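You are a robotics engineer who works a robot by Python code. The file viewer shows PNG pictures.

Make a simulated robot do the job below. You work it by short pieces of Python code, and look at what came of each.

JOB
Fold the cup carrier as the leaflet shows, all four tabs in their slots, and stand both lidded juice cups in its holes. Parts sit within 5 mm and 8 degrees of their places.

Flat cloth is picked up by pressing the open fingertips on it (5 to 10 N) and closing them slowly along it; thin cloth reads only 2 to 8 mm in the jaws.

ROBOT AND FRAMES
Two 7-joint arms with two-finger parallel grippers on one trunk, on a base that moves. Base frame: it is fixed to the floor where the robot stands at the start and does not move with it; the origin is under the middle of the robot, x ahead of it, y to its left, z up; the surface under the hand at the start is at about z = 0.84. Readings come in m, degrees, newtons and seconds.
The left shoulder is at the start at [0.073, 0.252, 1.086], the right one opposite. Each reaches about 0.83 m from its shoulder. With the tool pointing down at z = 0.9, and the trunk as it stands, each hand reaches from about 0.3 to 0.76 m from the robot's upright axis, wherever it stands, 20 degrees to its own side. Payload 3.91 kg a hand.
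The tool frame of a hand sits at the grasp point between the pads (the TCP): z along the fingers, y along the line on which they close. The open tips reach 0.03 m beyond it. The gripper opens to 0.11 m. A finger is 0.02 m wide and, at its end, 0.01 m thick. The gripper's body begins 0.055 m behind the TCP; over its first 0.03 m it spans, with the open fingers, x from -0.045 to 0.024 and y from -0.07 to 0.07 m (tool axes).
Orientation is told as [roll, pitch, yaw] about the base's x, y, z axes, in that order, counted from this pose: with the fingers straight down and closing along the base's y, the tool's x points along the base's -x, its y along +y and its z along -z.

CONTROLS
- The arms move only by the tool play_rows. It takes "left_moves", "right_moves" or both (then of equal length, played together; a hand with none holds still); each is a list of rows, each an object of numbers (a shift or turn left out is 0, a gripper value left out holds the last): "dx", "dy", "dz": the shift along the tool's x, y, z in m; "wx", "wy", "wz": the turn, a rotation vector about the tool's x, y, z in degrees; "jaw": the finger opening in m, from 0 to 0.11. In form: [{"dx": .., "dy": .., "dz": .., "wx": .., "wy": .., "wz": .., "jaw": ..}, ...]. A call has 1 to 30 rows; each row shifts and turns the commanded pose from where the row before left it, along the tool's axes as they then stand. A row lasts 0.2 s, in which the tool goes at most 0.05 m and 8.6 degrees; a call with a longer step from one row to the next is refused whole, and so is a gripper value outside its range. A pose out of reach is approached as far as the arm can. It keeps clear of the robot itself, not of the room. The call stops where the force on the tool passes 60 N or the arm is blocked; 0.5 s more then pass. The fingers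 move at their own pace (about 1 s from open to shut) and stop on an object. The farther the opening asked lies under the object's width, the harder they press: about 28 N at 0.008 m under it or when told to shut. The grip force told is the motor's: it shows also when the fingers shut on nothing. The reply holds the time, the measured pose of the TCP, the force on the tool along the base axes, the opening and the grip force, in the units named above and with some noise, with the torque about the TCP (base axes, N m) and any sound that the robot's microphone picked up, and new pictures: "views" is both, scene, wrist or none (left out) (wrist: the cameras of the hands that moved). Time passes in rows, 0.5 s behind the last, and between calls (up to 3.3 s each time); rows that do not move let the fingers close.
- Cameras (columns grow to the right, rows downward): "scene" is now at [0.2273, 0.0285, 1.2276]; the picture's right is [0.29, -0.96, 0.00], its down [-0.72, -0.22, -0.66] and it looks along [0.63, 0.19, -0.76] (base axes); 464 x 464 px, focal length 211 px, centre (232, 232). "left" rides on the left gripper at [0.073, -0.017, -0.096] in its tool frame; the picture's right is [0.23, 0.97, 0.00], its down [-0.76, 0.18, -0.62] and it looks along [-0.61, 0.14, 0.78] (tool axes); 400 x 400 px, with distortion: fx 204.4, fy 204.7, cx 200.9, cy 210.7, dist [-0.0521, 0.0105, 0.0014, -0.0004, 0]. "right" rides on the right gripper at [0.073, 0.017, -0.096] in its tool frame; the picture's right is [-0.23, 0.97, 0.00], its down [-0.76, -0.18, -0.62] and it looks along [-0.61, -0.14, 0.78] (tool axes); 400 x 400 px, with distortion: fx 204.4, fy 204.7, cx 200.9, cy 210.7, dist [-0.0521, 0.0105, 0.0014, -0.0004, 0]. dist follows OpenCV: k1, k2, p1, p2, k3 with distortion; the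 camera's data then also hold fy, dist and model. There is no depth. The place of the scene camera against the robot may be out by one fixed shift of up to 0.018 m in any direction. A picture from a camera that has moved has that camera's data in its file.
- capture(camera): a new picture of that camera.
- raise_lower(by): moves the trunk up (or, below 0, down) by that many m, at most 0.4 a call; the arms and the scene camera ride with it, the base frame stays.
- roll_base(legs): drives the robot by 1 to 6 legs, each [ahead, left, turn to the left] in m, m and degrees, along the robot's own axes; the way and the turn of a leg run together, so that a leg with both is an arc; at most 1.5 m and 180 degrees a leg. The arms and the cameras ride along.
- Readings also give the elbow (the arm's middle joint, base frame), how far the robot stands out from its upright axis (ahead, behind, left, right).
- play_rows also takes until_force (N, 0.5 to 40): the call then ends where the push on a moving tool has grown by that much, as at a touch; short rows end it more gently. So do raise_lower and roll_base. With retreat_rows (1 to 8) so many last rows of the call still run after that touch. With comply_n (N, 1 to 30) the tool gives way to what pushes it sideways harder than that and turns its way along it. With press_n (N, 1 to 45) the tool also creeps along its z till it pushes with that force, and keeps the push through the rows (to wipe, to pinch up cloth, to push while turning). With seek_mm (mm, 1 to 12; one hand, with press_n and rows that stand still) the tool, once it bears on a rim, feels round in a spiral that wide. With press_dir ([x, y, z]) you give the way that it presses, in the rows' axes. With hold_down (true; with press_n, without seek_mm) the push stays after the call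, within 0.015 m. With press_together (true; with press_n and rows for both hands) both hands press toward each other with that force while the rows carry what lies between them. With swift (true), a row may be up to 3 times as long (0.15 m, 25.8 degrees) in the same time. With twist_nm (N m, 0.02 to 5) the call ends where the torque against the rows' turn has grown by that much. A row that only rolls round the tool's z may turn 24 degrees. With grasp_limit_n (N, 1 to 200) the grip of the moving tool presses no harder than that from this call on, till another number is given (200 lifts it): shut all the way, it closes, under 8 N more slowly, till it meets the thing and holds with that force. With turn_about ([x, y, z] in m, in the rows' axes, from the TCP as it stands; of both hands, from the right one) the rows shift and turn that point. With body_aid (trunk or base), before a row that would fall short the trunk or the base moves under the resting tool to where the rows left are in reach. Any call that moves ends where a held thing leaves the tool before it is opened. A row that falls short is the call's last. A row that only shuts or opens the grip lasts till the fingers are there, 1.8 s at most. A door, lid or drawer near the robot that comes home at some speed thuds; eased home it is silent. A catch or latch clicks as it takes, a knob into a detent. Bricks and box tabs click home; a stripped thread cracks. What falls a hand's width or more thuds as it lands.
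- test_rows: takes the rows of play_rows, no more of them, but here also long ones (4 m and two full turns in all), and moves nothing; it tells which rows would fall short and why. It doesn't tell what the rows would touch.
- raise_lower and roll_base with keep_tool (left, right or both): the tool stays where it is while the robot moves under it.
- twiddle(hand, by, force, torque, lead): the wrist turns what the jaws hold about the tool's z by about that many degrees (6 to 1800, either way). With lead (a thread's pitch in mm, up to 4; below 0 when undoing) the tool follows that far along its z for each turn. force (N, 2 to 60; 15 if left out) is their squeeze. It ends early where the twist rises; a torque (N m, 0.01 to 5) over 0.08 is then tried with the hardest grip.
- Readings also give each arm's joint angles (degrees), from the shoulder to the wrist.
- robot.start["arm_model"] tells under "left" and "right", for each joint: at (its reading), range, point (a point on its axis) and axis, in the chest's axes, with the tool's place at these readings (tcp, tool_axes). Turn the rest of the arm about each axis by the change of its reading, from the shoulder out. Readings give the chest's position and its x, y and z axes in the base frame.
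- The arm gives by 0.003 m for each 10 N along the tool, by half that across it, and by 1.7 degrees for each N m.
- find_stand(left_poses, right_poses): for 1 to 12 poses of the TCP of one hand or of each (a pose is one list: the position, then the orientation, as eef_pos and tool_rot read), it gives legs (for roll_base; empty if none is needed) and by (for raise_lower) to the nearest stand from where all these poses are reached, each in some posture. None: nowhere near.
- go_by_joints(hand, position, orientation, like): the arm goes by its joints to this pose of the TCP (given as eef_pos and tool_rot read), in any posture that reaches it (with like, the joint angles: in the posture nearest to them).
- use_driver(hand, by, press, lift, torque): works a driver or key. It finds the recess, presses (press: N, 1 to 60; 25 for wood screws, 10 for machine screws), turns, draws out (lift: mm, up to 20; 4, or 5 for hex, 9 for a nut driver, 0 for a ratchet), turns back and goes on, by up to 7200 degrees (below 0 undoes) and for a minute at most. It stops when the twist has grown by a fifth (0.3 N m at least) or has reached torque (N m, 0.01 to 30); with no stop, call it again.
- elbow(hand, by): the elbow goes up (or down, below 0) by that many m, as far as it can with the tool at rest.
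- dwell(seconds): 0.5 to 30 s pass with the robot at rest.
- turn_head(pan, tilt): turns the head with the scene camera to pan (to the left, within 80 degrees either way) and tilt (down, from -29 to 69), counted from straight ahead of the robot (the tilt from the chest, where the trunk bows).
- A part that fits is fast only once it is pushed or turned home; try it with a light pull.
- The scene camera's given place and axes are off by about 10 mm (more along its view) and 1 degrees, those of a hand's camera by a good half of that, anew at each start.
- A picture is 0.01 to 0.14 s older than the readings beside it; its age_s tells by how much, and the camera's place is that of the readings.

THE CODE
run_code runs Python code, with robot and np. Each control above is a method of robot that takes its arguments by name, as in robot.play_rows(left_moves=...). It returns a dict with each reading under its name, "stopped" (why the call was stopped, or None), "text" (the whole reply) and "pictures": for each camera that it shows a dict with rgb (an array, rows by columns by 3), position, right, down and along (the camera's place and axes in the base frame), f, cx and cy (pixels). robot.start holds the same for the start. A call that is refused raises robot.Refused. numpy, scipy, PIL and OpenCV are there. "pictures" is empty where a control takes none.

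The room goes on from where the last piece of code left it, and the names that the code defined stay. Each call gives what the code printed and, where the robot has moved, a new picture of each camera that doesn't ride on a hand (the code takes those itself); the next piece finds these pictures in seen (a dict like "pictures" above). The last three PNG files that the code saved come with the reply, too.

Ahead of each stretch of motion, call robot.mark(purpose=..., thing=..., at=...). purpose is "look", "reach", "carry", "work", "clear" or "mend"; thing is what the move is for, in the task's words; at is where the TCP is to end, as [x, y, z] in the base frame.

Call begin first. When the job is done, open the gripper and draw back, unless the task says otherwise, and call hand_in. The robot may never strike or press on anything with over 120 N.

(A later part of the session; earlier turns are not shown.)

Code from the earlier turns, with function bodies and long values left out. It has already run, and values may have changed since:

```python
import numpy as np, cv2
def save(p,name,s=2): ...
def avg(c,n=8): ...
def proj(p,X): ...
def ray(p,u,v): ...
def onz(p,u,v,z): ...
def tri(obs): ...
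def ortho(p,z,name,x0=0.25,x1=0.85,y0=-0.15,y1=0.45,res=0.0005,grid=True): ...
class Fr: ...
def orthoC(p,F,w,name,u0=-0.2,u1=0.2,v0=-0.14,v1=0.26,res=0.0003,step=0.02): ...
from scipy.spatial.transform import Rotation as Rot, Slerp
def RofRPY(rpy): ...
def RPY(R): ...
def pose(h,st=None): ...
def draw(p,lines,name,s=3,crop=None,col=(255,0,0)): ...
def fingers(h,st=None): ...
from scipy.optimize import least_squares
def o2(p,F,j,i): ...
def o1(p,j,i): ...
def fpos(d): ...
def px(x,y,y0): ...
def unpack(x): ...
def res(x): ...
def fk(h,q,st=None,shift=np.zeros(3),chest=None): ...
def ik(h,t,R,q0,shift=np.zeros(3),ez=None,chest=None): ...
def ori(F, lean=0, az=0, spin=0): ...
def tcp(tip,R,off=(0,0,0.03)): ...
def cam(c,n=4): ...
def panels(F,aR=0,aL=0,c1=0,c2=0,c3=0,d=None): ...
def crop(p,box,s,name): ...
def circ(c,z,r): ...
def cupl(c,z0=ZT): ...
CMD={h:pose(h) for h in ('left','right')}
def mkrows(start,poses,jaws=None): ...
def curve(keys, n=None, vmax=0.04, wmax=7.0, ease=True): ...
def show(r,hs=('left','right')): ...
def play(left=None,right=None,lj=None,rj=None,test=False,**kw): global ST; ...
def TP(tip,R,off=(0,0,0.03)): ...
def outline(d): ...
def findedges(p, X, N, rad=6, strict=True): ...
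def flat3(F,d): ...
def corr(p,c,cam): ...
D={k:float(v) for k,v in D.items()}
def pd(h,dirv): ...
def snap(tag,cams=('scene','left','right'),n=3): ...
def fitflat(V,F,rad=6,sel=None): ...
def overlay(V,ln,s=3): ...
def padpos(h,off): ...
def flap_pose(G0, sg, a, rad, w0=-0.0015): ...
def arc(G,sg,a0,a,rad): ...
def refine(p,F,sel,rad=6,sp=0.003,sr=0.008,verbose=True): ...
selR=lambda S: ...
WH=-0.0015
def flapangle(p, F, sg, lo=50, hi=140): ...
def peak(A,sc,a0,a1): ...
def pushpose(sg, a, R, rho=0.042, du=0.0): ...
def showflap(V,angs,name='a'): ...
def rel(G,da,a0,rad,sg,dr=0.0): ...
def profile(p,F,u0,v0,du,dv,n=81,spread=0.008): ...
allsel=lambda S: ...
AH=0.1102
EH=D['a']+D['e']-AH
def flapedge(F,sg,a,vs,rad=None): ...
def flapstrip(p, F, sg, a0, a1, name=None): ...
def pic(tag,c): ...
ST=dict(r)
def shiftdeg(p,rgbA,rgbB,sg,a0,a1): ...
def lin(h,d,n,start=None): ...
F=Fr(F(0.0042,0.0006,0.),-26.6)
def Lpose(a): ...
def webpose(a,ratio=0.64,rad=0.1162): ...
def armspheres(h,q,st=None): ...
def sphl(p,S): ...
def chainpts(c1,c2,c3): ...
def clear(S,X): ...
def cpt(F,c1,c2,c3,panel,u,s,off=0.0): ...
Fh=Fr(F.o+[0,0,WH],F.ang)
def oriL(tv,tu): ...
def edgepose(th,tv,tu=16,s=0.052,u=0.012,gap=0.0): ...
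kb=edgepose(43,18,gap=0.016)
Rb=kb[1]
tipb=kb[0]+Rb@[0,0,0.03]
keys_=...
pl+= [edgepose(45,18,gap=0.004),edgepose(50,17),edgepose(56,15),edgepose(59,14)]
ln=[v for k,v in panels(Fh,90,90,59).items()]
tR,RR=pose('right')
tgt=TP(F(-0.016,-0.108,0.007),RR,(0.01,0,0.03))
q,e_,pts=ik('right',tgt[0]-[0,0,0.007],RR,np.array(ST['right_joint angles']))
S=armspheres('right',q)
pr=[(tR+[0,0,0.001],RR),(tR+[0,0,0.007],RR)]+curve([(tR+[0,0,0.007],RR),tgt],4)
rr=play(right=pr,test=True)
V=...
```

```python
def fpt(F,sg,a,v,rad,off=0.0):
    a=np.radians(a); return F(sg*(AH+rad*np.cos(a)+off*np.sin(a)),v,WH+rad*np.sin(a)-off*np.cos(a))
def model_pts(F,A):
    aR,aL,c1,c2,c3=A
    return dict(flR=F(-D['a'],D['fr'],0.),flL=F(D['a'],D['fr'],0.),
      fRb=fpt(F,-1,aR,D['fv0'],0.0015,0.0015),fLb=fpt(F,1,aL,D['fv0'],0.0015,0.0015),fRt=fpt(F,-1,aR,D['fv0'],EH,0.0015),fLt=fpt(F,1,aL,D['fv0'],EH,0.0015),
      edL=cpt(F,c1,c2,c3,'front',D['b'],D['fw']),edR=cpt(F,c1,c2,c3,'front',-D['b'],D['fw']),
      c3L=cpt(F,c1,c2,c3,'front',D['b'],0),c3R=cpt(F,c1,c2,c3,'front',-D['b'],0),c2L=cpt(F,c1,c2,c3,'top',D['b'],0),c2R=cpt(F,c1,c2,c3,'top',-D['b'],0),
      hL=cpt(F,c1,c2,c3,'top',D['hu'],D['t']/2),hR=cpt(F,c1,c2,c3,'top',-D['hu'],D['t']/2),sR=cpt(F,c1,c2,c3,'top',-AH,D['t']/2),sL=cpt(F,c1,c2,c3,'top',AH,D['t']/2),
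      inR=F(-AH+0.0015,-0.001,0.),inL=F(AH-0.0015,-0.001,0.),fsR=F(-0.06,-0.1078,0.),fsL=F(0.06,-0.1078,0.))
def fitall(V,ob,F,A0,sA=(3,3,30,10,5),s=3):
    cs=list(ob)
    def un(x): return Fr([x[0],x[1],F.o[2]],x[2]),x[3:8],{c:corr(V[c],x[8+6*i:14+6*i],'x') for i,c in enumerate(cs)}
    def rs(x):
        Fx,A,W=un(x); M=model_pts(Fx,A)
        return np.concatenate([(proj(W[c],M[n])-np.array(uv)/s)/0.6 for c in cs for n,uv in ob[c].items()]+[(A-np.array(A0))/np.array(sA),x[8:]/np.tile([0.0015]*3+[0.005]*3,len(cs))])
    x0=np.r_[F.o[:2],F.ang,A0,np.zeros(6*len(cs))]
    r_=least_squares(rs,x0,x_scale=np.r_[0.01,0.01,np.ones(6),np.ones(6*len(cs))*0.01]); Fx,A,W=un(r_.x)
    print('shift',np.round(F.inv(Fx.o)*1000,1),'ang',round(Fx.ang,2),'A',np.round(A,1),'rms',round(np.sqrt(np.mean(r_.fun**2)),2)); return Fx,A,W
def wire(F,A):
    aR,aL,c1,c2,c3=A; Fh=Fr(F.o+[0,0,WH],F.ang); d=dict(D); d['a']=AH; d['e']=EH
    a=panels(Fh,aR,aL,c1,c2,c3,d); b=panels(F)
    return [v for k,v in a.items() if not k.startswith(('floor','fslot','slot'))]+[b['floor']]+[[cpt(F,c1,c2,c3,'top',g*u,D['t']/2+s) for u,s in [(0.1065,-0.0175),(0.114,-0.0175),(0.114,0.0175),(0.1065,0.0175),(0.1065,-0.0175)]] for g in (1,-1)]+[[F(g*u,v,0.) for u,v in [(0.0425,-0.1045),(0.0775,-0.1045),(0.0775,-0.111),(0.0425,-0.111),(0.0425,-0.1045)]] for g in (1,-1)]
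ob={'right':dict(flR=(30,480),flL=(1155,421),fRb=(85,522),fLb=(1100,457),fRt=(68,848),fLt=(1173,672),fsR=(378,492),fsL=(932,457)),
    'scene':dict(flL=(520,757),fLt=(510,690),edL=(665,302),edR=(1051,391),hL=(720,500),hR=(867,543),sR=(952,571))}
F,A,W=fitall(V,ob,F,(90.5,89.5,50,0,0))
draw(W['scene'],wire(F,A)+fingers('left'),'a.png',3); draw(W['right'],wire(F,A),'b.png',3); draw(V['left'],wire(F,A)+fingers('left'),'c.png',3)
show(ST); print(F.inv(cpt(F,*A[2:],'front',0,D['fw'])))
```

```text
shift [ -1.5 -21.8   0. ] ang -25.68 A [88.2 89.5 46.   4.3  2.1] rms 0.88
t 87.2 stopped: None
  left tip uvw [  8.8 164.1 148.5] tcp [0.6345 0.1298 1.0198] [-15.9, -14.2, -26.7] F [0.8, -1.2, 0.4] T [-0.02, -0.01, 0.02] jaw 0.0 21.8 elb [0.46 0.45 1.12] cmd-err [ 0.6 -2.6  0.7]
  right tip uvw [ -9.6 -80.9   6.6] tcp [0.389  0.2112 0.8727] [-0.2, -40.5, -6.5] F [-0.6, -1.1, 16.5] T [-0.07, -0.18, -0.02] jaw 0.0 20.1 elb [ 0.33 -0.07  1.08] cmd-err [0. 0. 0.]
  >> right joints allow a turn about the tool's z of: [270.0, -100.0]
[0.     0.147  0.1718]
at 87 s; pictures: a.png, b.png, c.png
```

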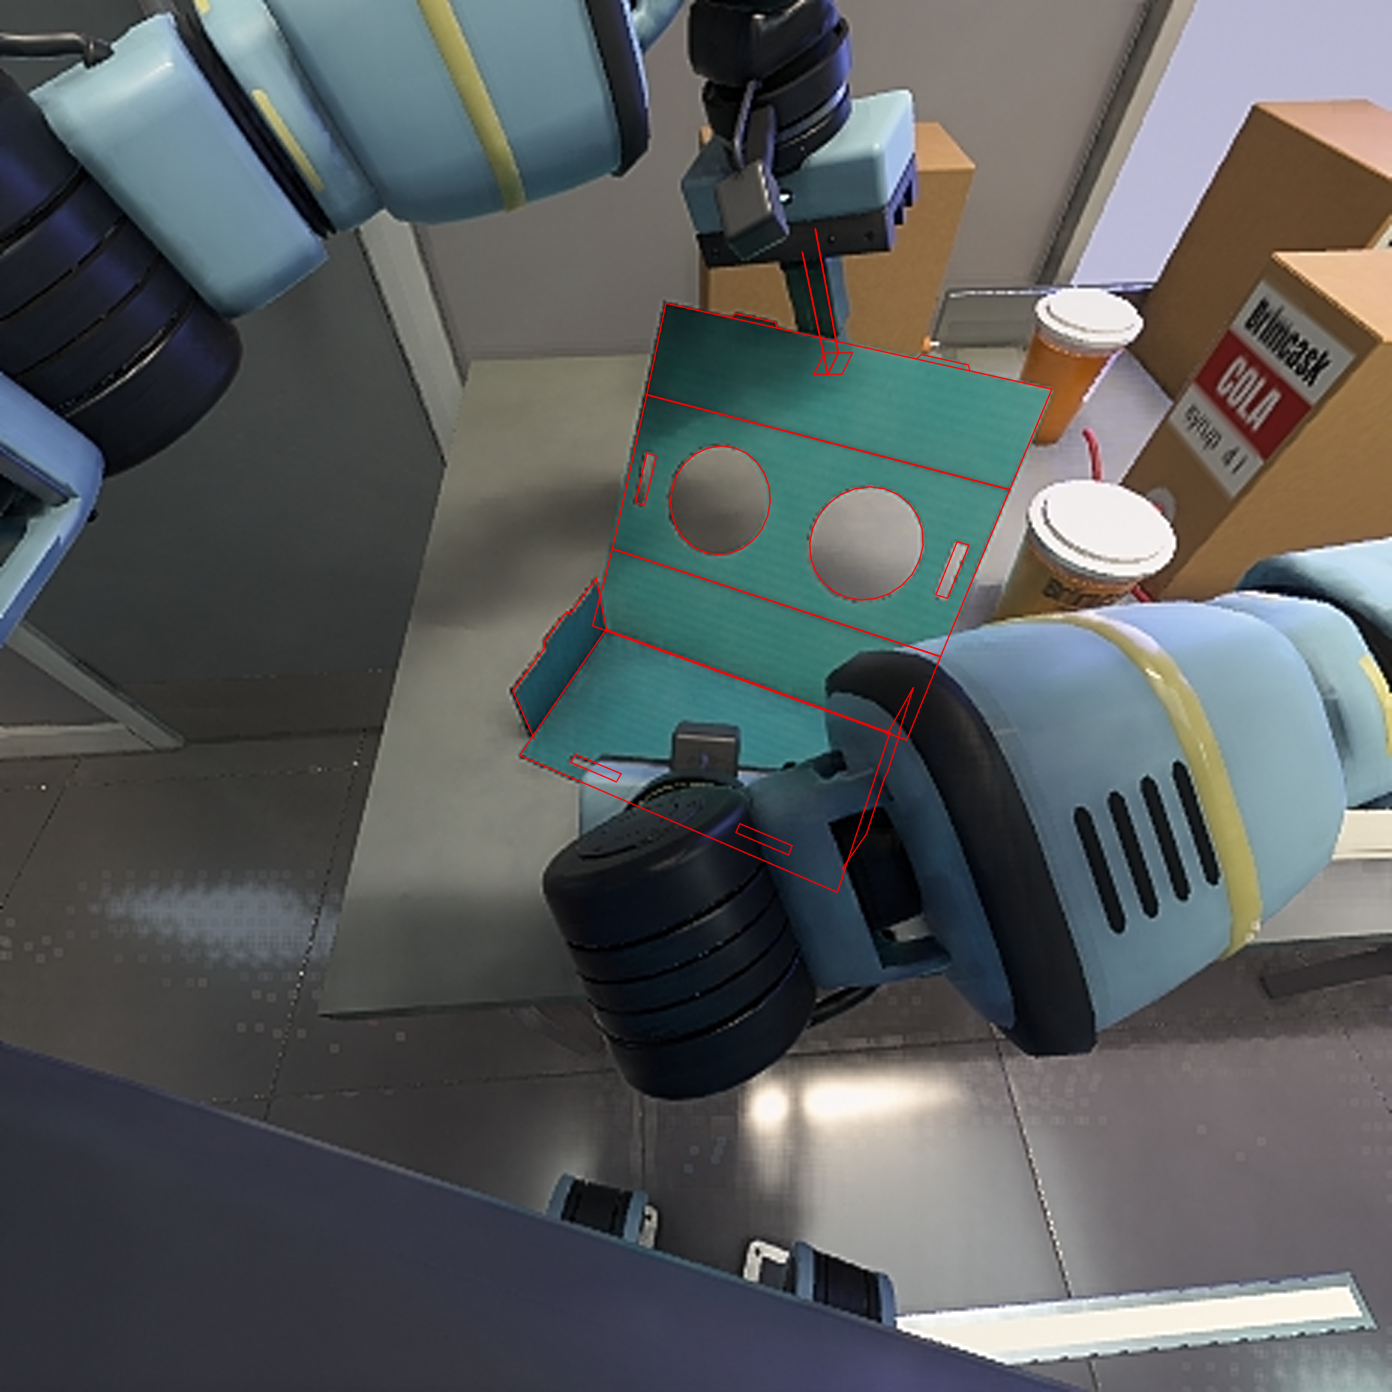

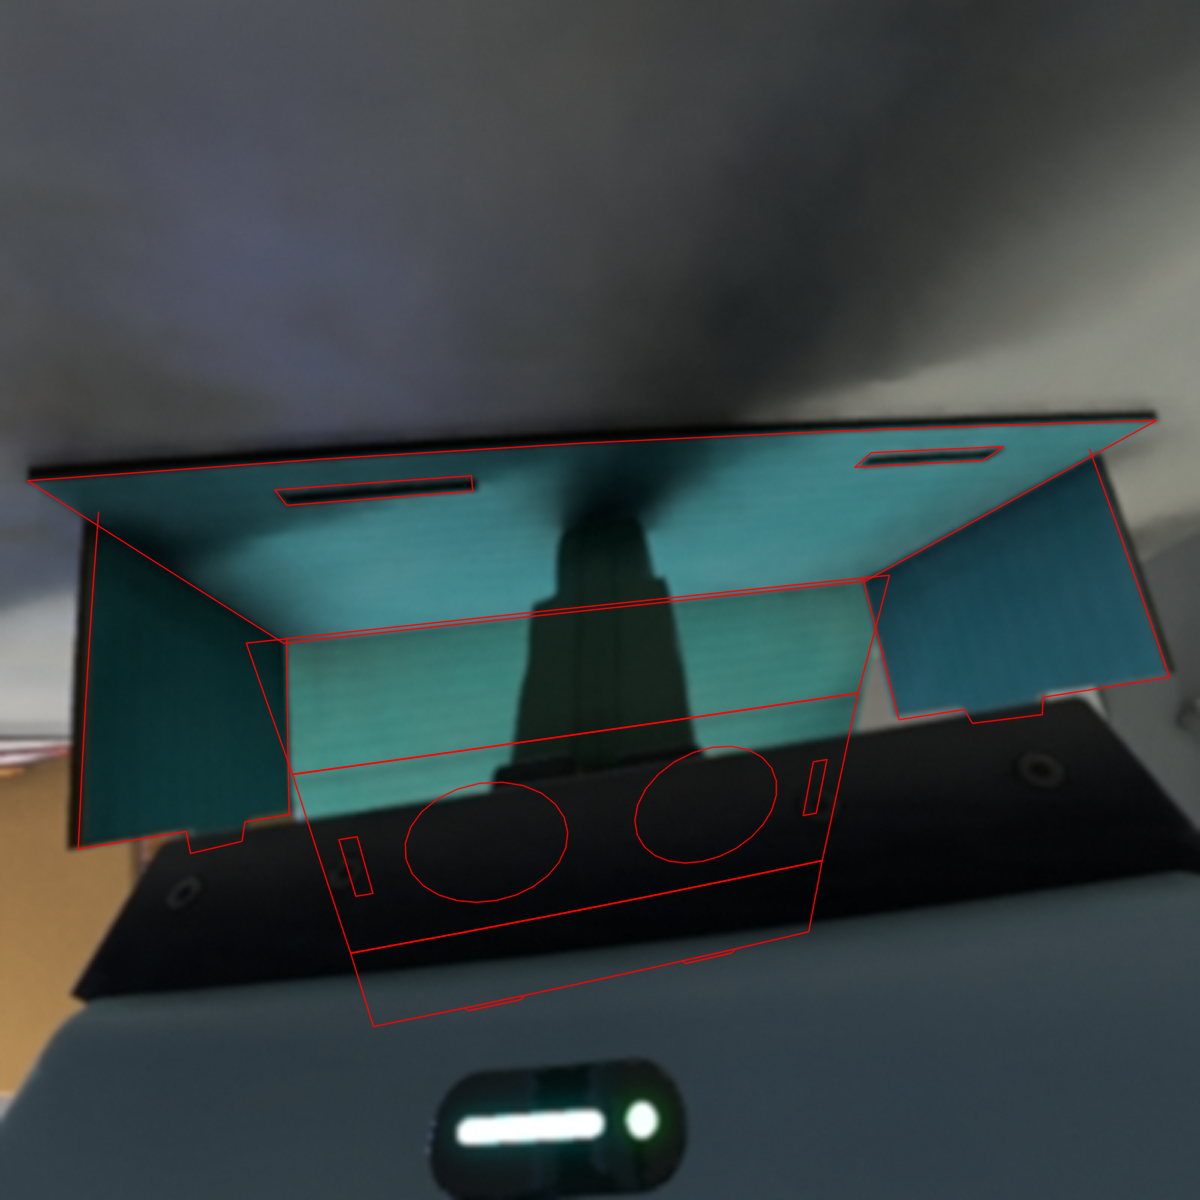

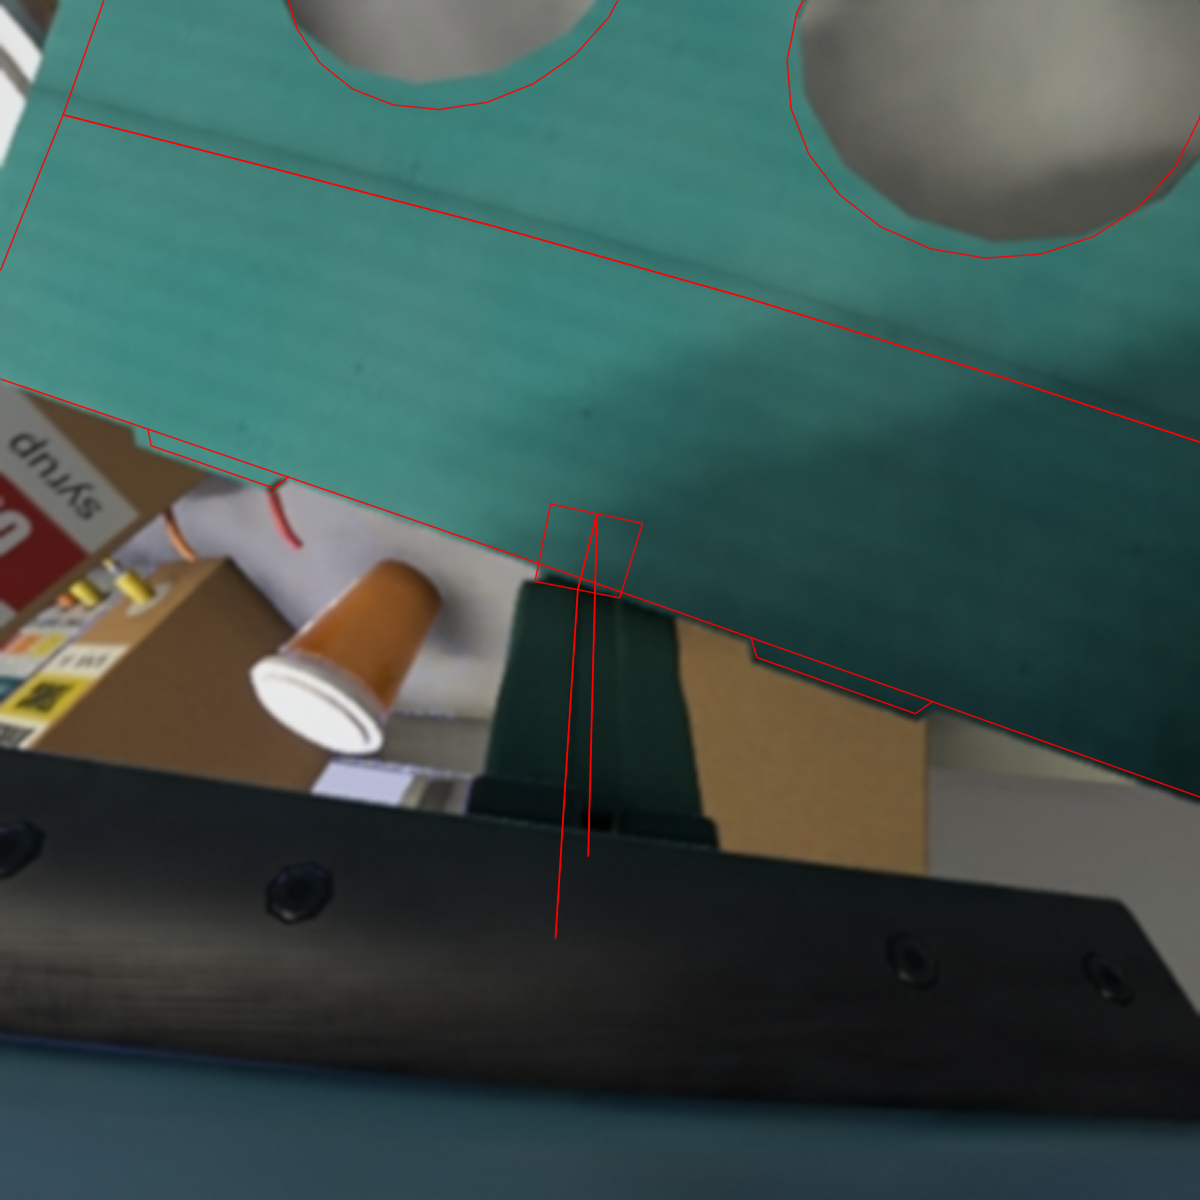

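```python
tR,RR=pose('right'); cp=tR+RR@[0.01,0,0.03]; print(F.inv(cp)); q0=np.array(ST['right_joint angles'])
CH={c2:chainpts(90,c2,3) for c2 in (30,35,40,45,50,55,60)}
for lean,az in ((40,-21),(45,-21),(45,0),(45,15),(45,-40)):
    R=ori(F,lean,az,-az); t=tcp(cp,R,(0.01,0,0.03))
    for ez in (None,1.2,1.28):
        q,e_,pts=ik('right',t,R,q0,ez=ez); S=armspheres('right',q)
        print(lean,az,ez,np.round(q),round(e_,1),np.round(pts[3],2),[clear(S,CH[c])[0] for c in CH],'cam',round(S[-1][0][2]-0.84,3))
```

```text
[-0.0121 -0.0881  0.0001]
40 -21 None [ 120.   -1. -103.  120. -134.   95.  -67.] 0.0 [ 0.33 -0.08  1.08] [1, -9, -16, -21, -23, -17, -9] cam 0.061
40 -21 1.2 [ 140.   -8. -116.  120. -123.   77.  -52.] 0.0 [ 0.31 -0.03  1.19] [16, 11, 6, 5, 8, 6, -9] cam 0.061
40 -21 1.28 [ 155.  -16. -123.  120. -118.   62.  -43.] 0.0 [0.28 0.02 1.25] [41, 34, 30, 30, 19, 6, -9] cam 0.061
45 -21 None [ 120.   -2. -106.  121. -139.   97.  -63.] 0.0 [ 0.33 -0.07  1.08] [10, -2, -11, -16, -19, -19, -12] cam 0.049
45 -21 1.2 [ 141.  -10. -117.  121. -128.   80.  -47.] 0.0 [ 0.31 -0.02  1.19] [21, 14, 11, 7, 7, 12, 2] cam 0.049
45 -21 1.28 [ 155.  -19. -124.  121. -122.   66.  -37.] 0.0 [0.28 0.03 1.25] [49, 41, 35, 32, 28, 15, 2] cam 0.049
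45 0 None [ 117.  -10. -102.  111. -131.  111.  -51.] 0.0 [ 0.33 -0.02  1.06] [2, -11, -22, -28, -26, -24, -16] cam 0.049
45 0 1.2 [ 141.  -18. -116.  111. -112.   88.  -36.] 0.0 [0.31 0.03 1.18] [33, 24, 19, 18, 17, 17, 4] cam 0.049
45 0 1.28 [ 150.  -23. -120.  111. -106.   78.  -33.] 0.0 [0.29 0.06 1.22] [50, 43, 37, 33, 30, 17, 4] cam 0.049
45 15 None [ 118.  -15. -103.  102. -122.  115.  -40.] 0.0 [0.33 0.01 1.07] [-1, -9, -19, -25, -23, -20, -13] cam 0.049
45 15 1.2 [ 141.  -23. -116.  102. -101.   92.  -30.] 0.0 [0.31 0.05 1.18] [35, 26, 21, 19, 17, 16, 3] cam 0.049
45 15 1.28 [ 141.  -23. -116.  102. -101.   92.  -30.] 0.0 [0.31 0.05 1.18] [35, 26, 21, 19, 17, 16, 3] cam 0.049
45 -40 None [ 123.    6. -108.  127. -145.   81.  -77.] 0.0 [ 0.32 -0.12  1.09] [21, 11, 4, 1, 1, 4, -7] cam 0.049
45 -40 1.2 [ 141.   -2. -120.  127. -141.   68.  -60.] 0.0 [ 0.31 -0.07  1.19] [19, 12, 7, 7, 10, 4, -7] cam 0.049
45 -40 1.28 [ 154.  -11. -128.  127. -140.   57.  -45.] 0.0 [ 0.29 -0.01  1.25] [32, 25, 21, 21, 18, 4, -7] cam 0.049
at 87 s; pictures: none, as the robot has not moved
```

```python
robot.mark(purpose="work",thing="hold the floor panel, forearm out of the top's way",at=list(map(float,tR)))
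r=robot.elbow(hand='right',by=0.16); ST=dict(r); print(r['text'])
S=armspheres('right',ST['right_joint angles']); print([clear(S,CH[c])[0] for c in CH])
V=snap('36',n=3)
draw(V['scene'],wire(F,A)+fingers('left'),'a.png',3); draw(V['right'],wire(F,A),'b.png',3)
```

```text
time: 88.3
left_eef_pos: [0.6363, 0.1298, 1.0214]
left_tool_rot: [-16.0, -14.4, -26.5]
left_force: [2.6, -2.7, 2.5]
left_torque: [-0.01, -0.03, 0.02]
left_gripper_width: 0.0
left_grip_force: 21.9
left_joint angles: [124.0, 17.5, -75.6, 65.8, 91.4, -84.6, 35.0]
left_elbow: [0.4574, 0.4503, 1.121]
right_eef_pos: [0.3893, 0.2117, 0.8727]
right_tool_rot: [-0.2, -40.5, -6.4]
right_force: [0.5, -2.0, 16.5]
right_torque: [-0.06, -0.24, 0.0]
right_gripper_width: 0.0
right_grip_force: 20.2
right_joint angles: [139.4, -8.8, -115.5, 119.2, -122.9, 78.6, -51.2]
right_elbow: [0.3164, -0.0337, 1.1839]
right hand out of reach, approached as far as the arm can: row 1
trunk travel left (down, up): [-0.353, 0.161]
robot x, y, heading: [-0.0074, 0.2389, -14.8]
stands out: [0.686, 0.306, 0.401, 0.315]
chest position: [0.0453, 0.2221, 1.1009]
chest axes: [[0.8332, -0.2226, -0.5061], [0.2582, 0.9661, 0.0002], [0.4889, -0.1309, 0.8625]]
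head pan, tilt: [14.0, 56.0]
[13, 8, 4, 3, 6, 6, -9]
at 88 s; pictures: scene, a.png, b.png
```

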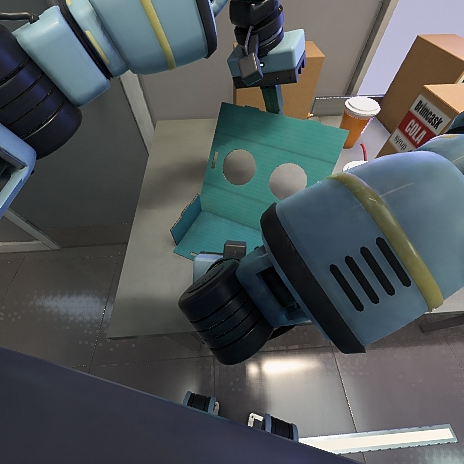

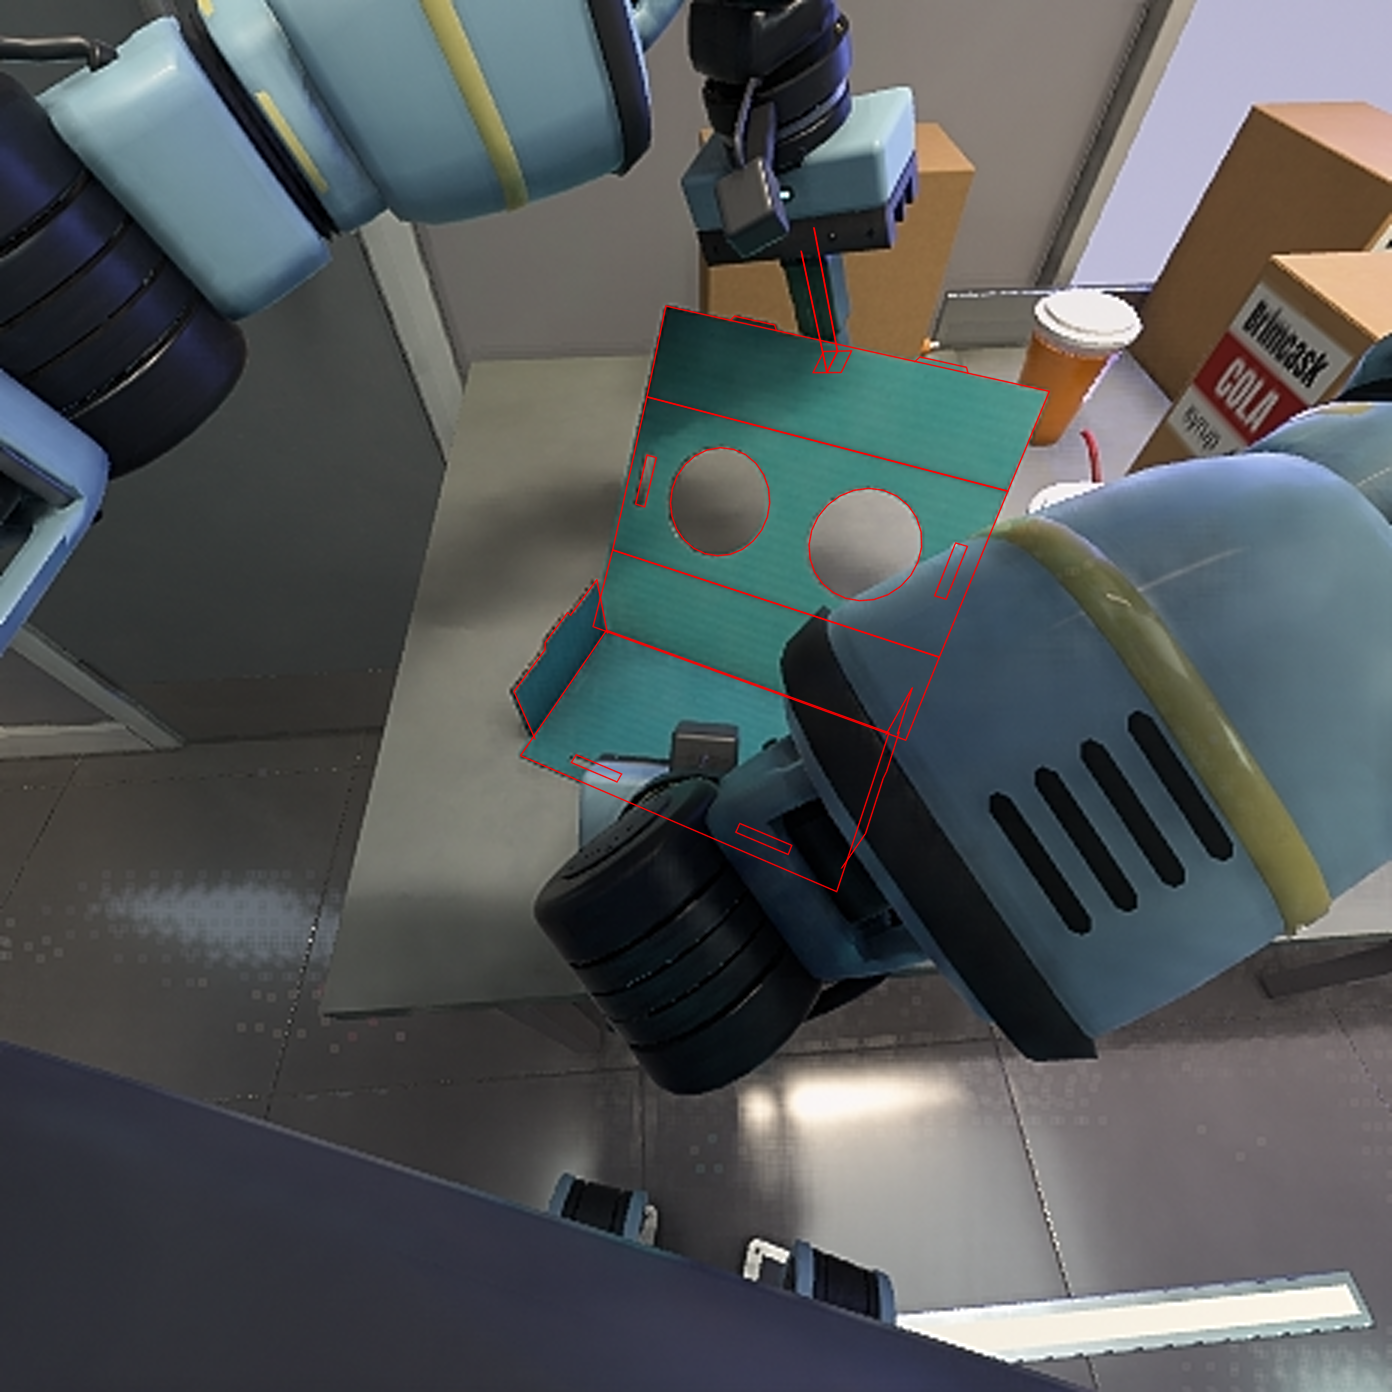

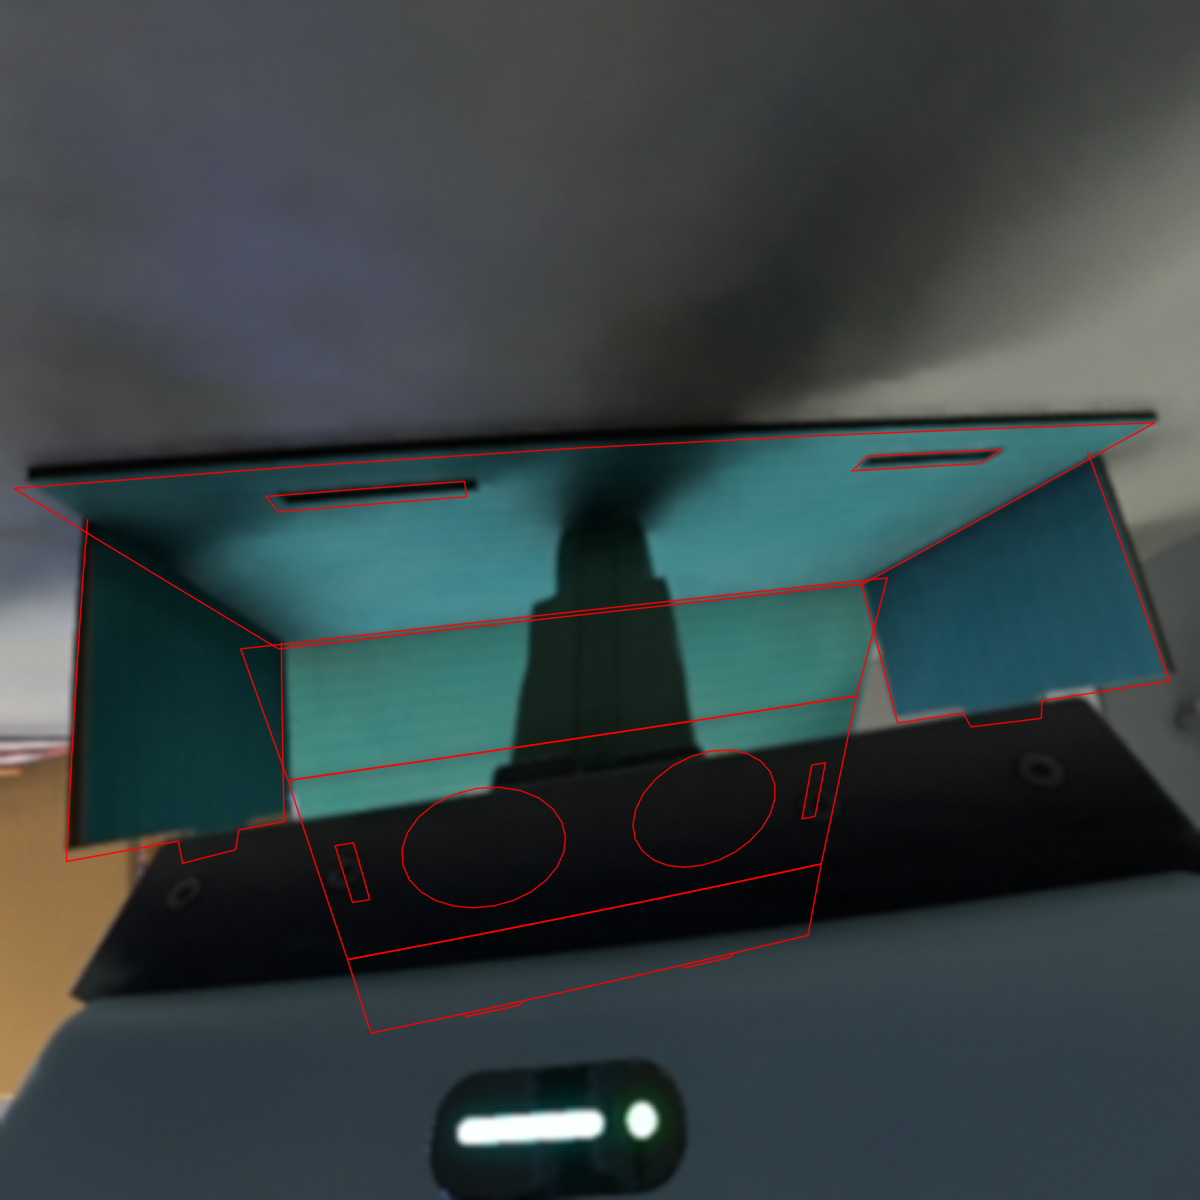

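```python
CMD['left']=pose('left')
def toppose(ph,d,tv=0,tu=16,u=0.008):
    R=oriL(tv,tu); a=np.radians(ph); n=np.array([np.cos(a),np.sin(a)]); e=np.array([-np.sin(a),np.cos(a)])
    c=np.array([0,WH+D['h']])+e*d+n*0.0015
    return TP(F(u+0.0096,*c),R,(0.01,0.01,0.03))
ps=[edgepose(a,tv,s=s_,u=0.009) for a,tv,s_ in ((50.5,14,0.021),(56,13,0.021),(63,10,0.023),(71,6,0.028),(78,3,0.039),(85,1,0.05),(90,0,0.057))]+[toppose(8,0.104),toppose(16,0.102),toppose(23,0.10),toppose(27,0.099),toppose(28,0.099)]
print(np.round([F.inv(t+R@[0,0,0.03])*1000 for t,R in [CMD['left']]+ps]))
rr=play(ps,test=True)
robot.mark(purpose="work",thing="fold the back wall up and the top over",at=list(map(float,ps[-1][0])))
r=play(ps)
V=snap('37',n=3); A=(89,89.5,88,30,0)
for c in V: draw(V[c],wire(F,A)+fingers('left'),c+'.png',3)
```

```text
[[ 10. 166. 150.]
 [  9. 161. 157.]
 [  9. 143. 170.]
 [  9. 118. 181.]
 [  9.  88. 188.]
 [  9.  61. 184.]
 [  9.  32. 177.]
 [  9.  11. 171.]
 [  8.  -3. 165.]
 [  8. -17. 161.]
 [  8. -28. 155.]
 [  8. -34. 151.]
 [  8. -35. 150.]]
every row is in reach
t 91.1 stopped: None
  left tip uvw [ 10.1 -35.6 149.5] tcp [0.4613 0.2145 1.0216] [-16.0, 0.0, -25.7] F [1.5, 0.0, 2.5] T [0.0, 0.02, 0.0] jaw 0.0 22.1 elb [0.45 0.55 1.11] cmd-err [ 0.5  2.1 -0.9]
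  right tip uvw [ -9.5 -80.5   5.8] tcp [0.3894 0.2111 0.8719] [-0.2, -40.5, -6.5] F [-0.4, -1.0, 16.2] T [-0.08, -0.18, -0.03] jaw 0.0 20.1 elb [ 0.32 -0.03  1.19] cmd-err [ 0.4 -0.1 -0.8]
  >> left joints allow a turn about the tool's z of: [240.0, -110.0]
at 91 s; pictures: scene, scene.png, left.png, right.png
```

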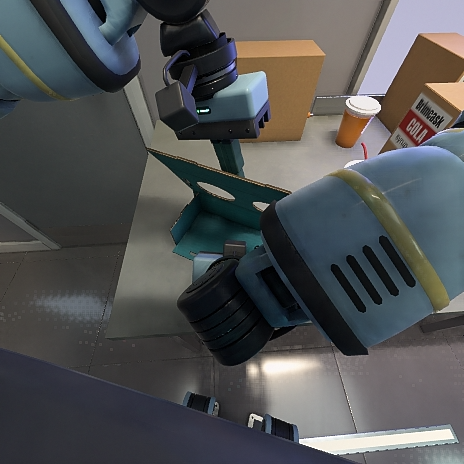

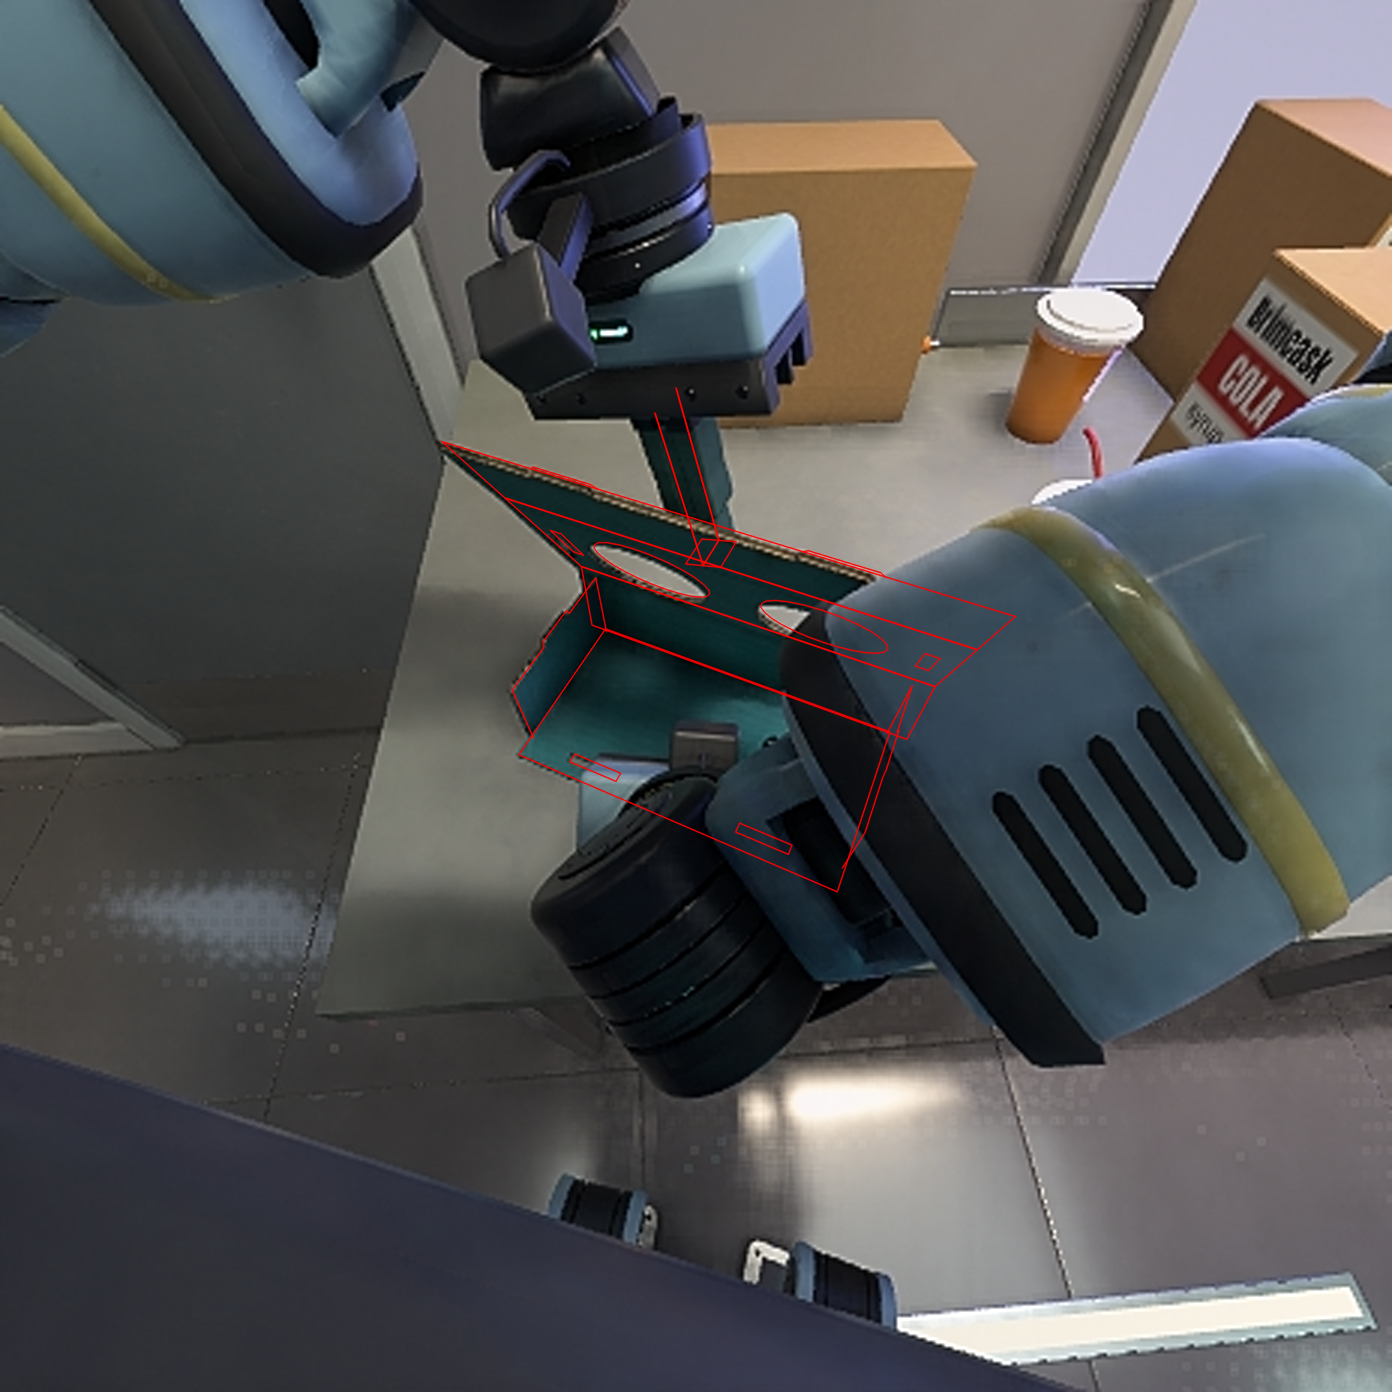

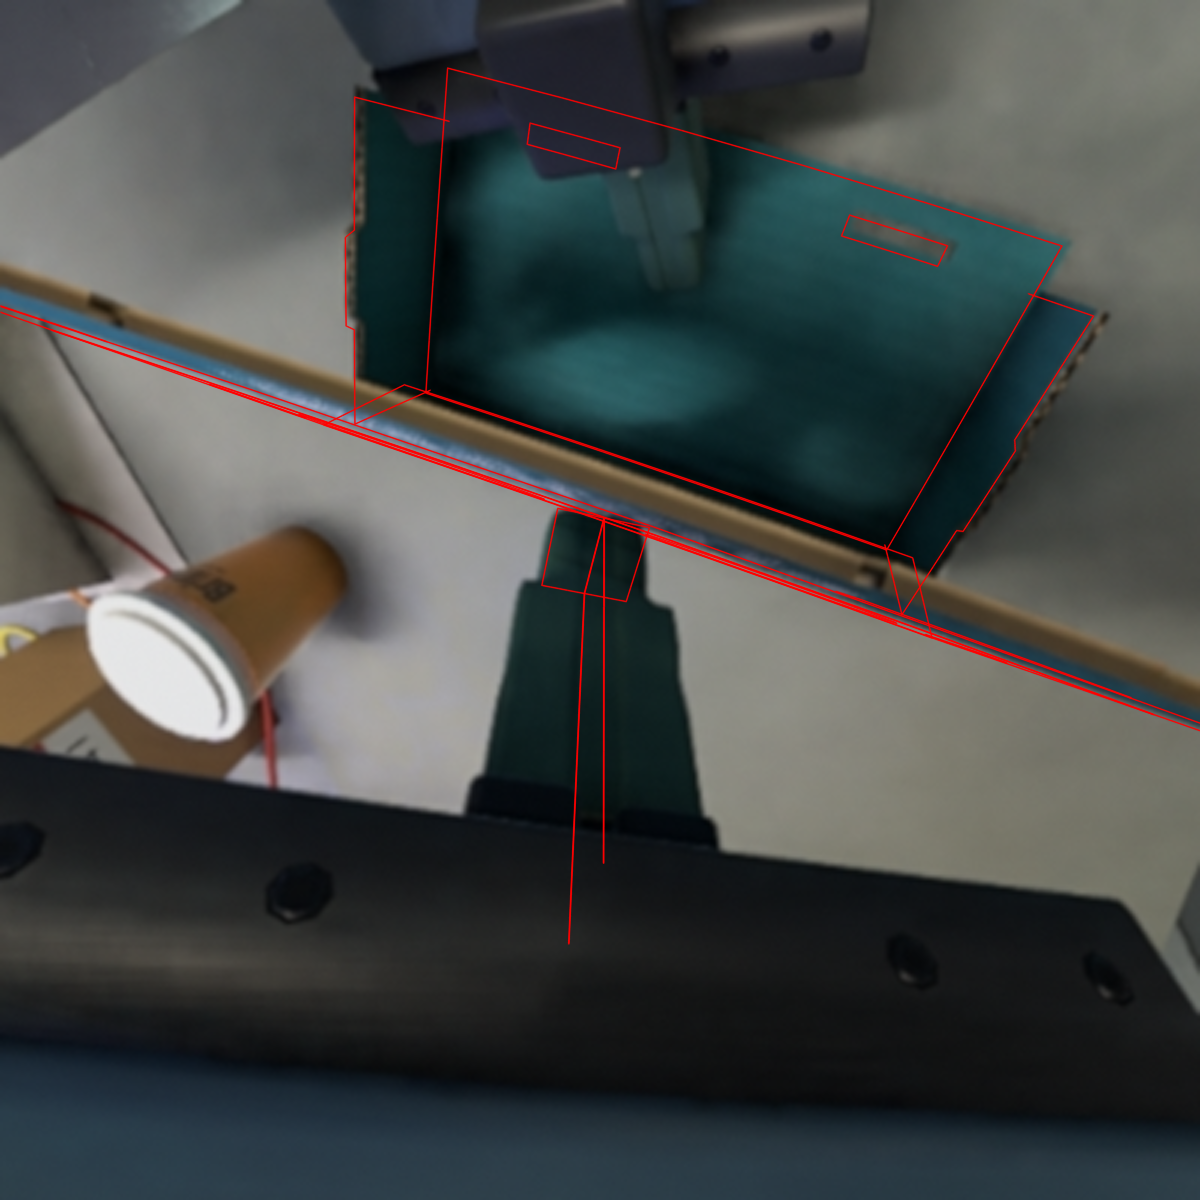

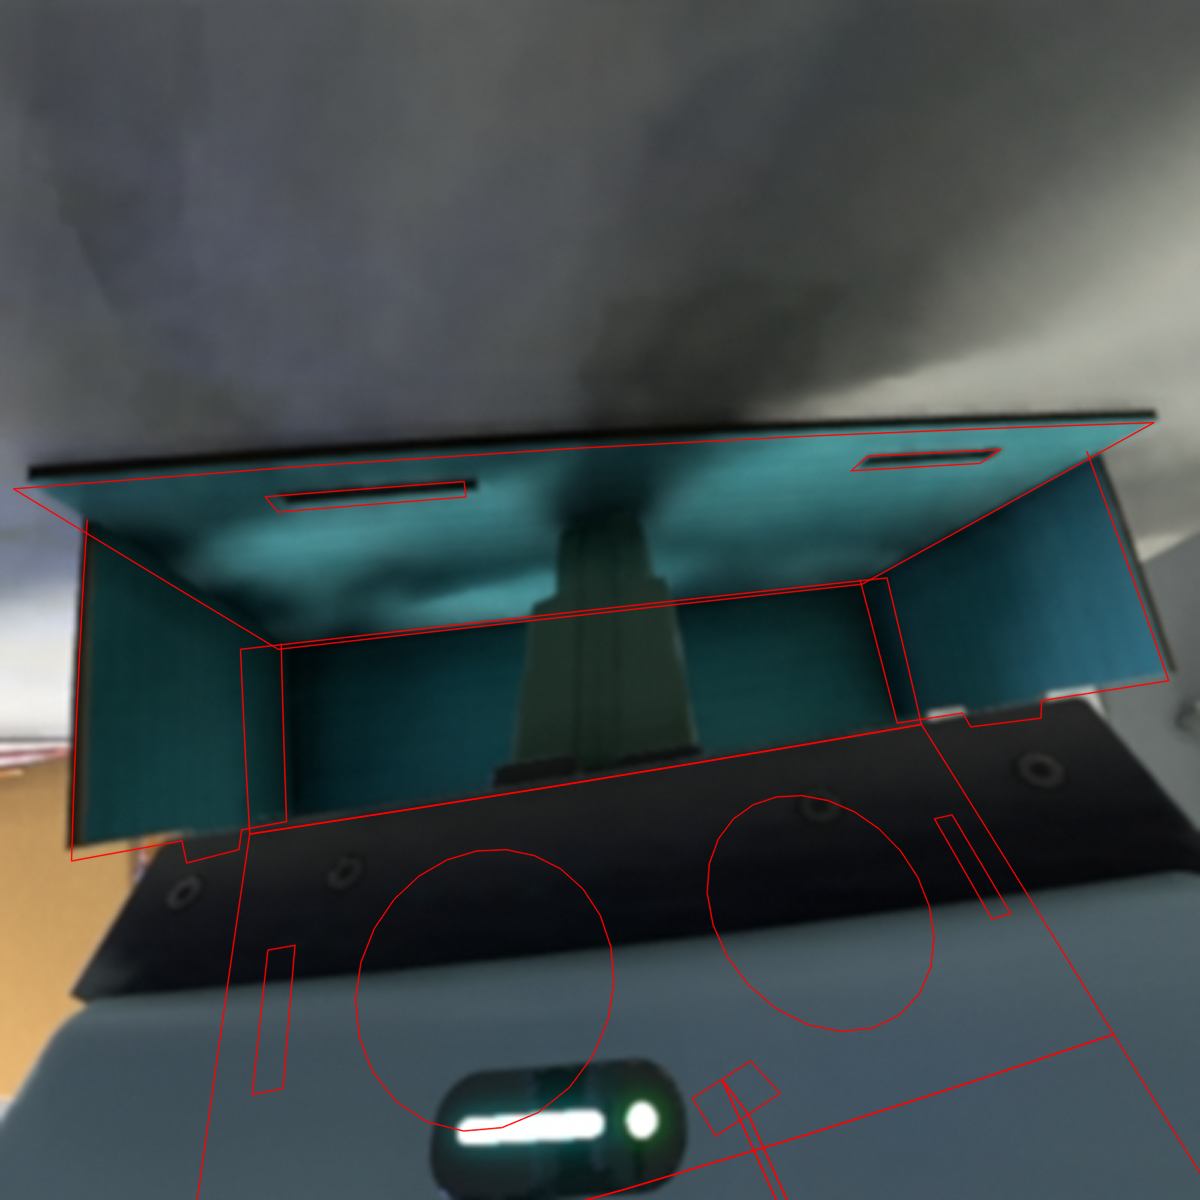

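```python
ps=[toppose(a,d) for a,d in ((32,0.0995),(39,0.10),(46,0.1005),(50,0.101),(51,0.101))]
robot.mark(purpose="work",thing="fold the top over",at=list(map(float,ps[-1][0])))
r=play(ps)
V=snap('38',n=3); A=(89,89.5,89,52,0)
for c in V: draw(V[c],wire(F,A)+fingers('left'),c+'.png',3)
```

```text
t 92.3 stopped: None
  left tip uvw [  9.7 -69.7 126.4] tcp [0.4304 0.2288 0.9986] [-15.9, 0.0, -25.7] F [2.2, 0.0, 0.9] T [0.0, -0.03, 0.02] jaw 0.0 21.5 elb [0.44 0.57 1.1 ] cmd-err [-1.2  2.4 -0.5]
  right tip uvw [ -9.5 -80.5   5.8] tcp [0.3894 0.2111 0.8719] [-0.2, -40.5, -6.5] F [1.0, -2.2, 17.1] T [-0.08, -0.17, -0.03] jaw 0.0 19.6 elb [ 0.32 -0.03  1.19] cmd-err [ 0.4 -0.1 -0.8]
  >> left joints allow a turn about the tool's z of: [240.0, -110.0]
at 92 s; pictures: scene, scene.png, left.png, right.png
```

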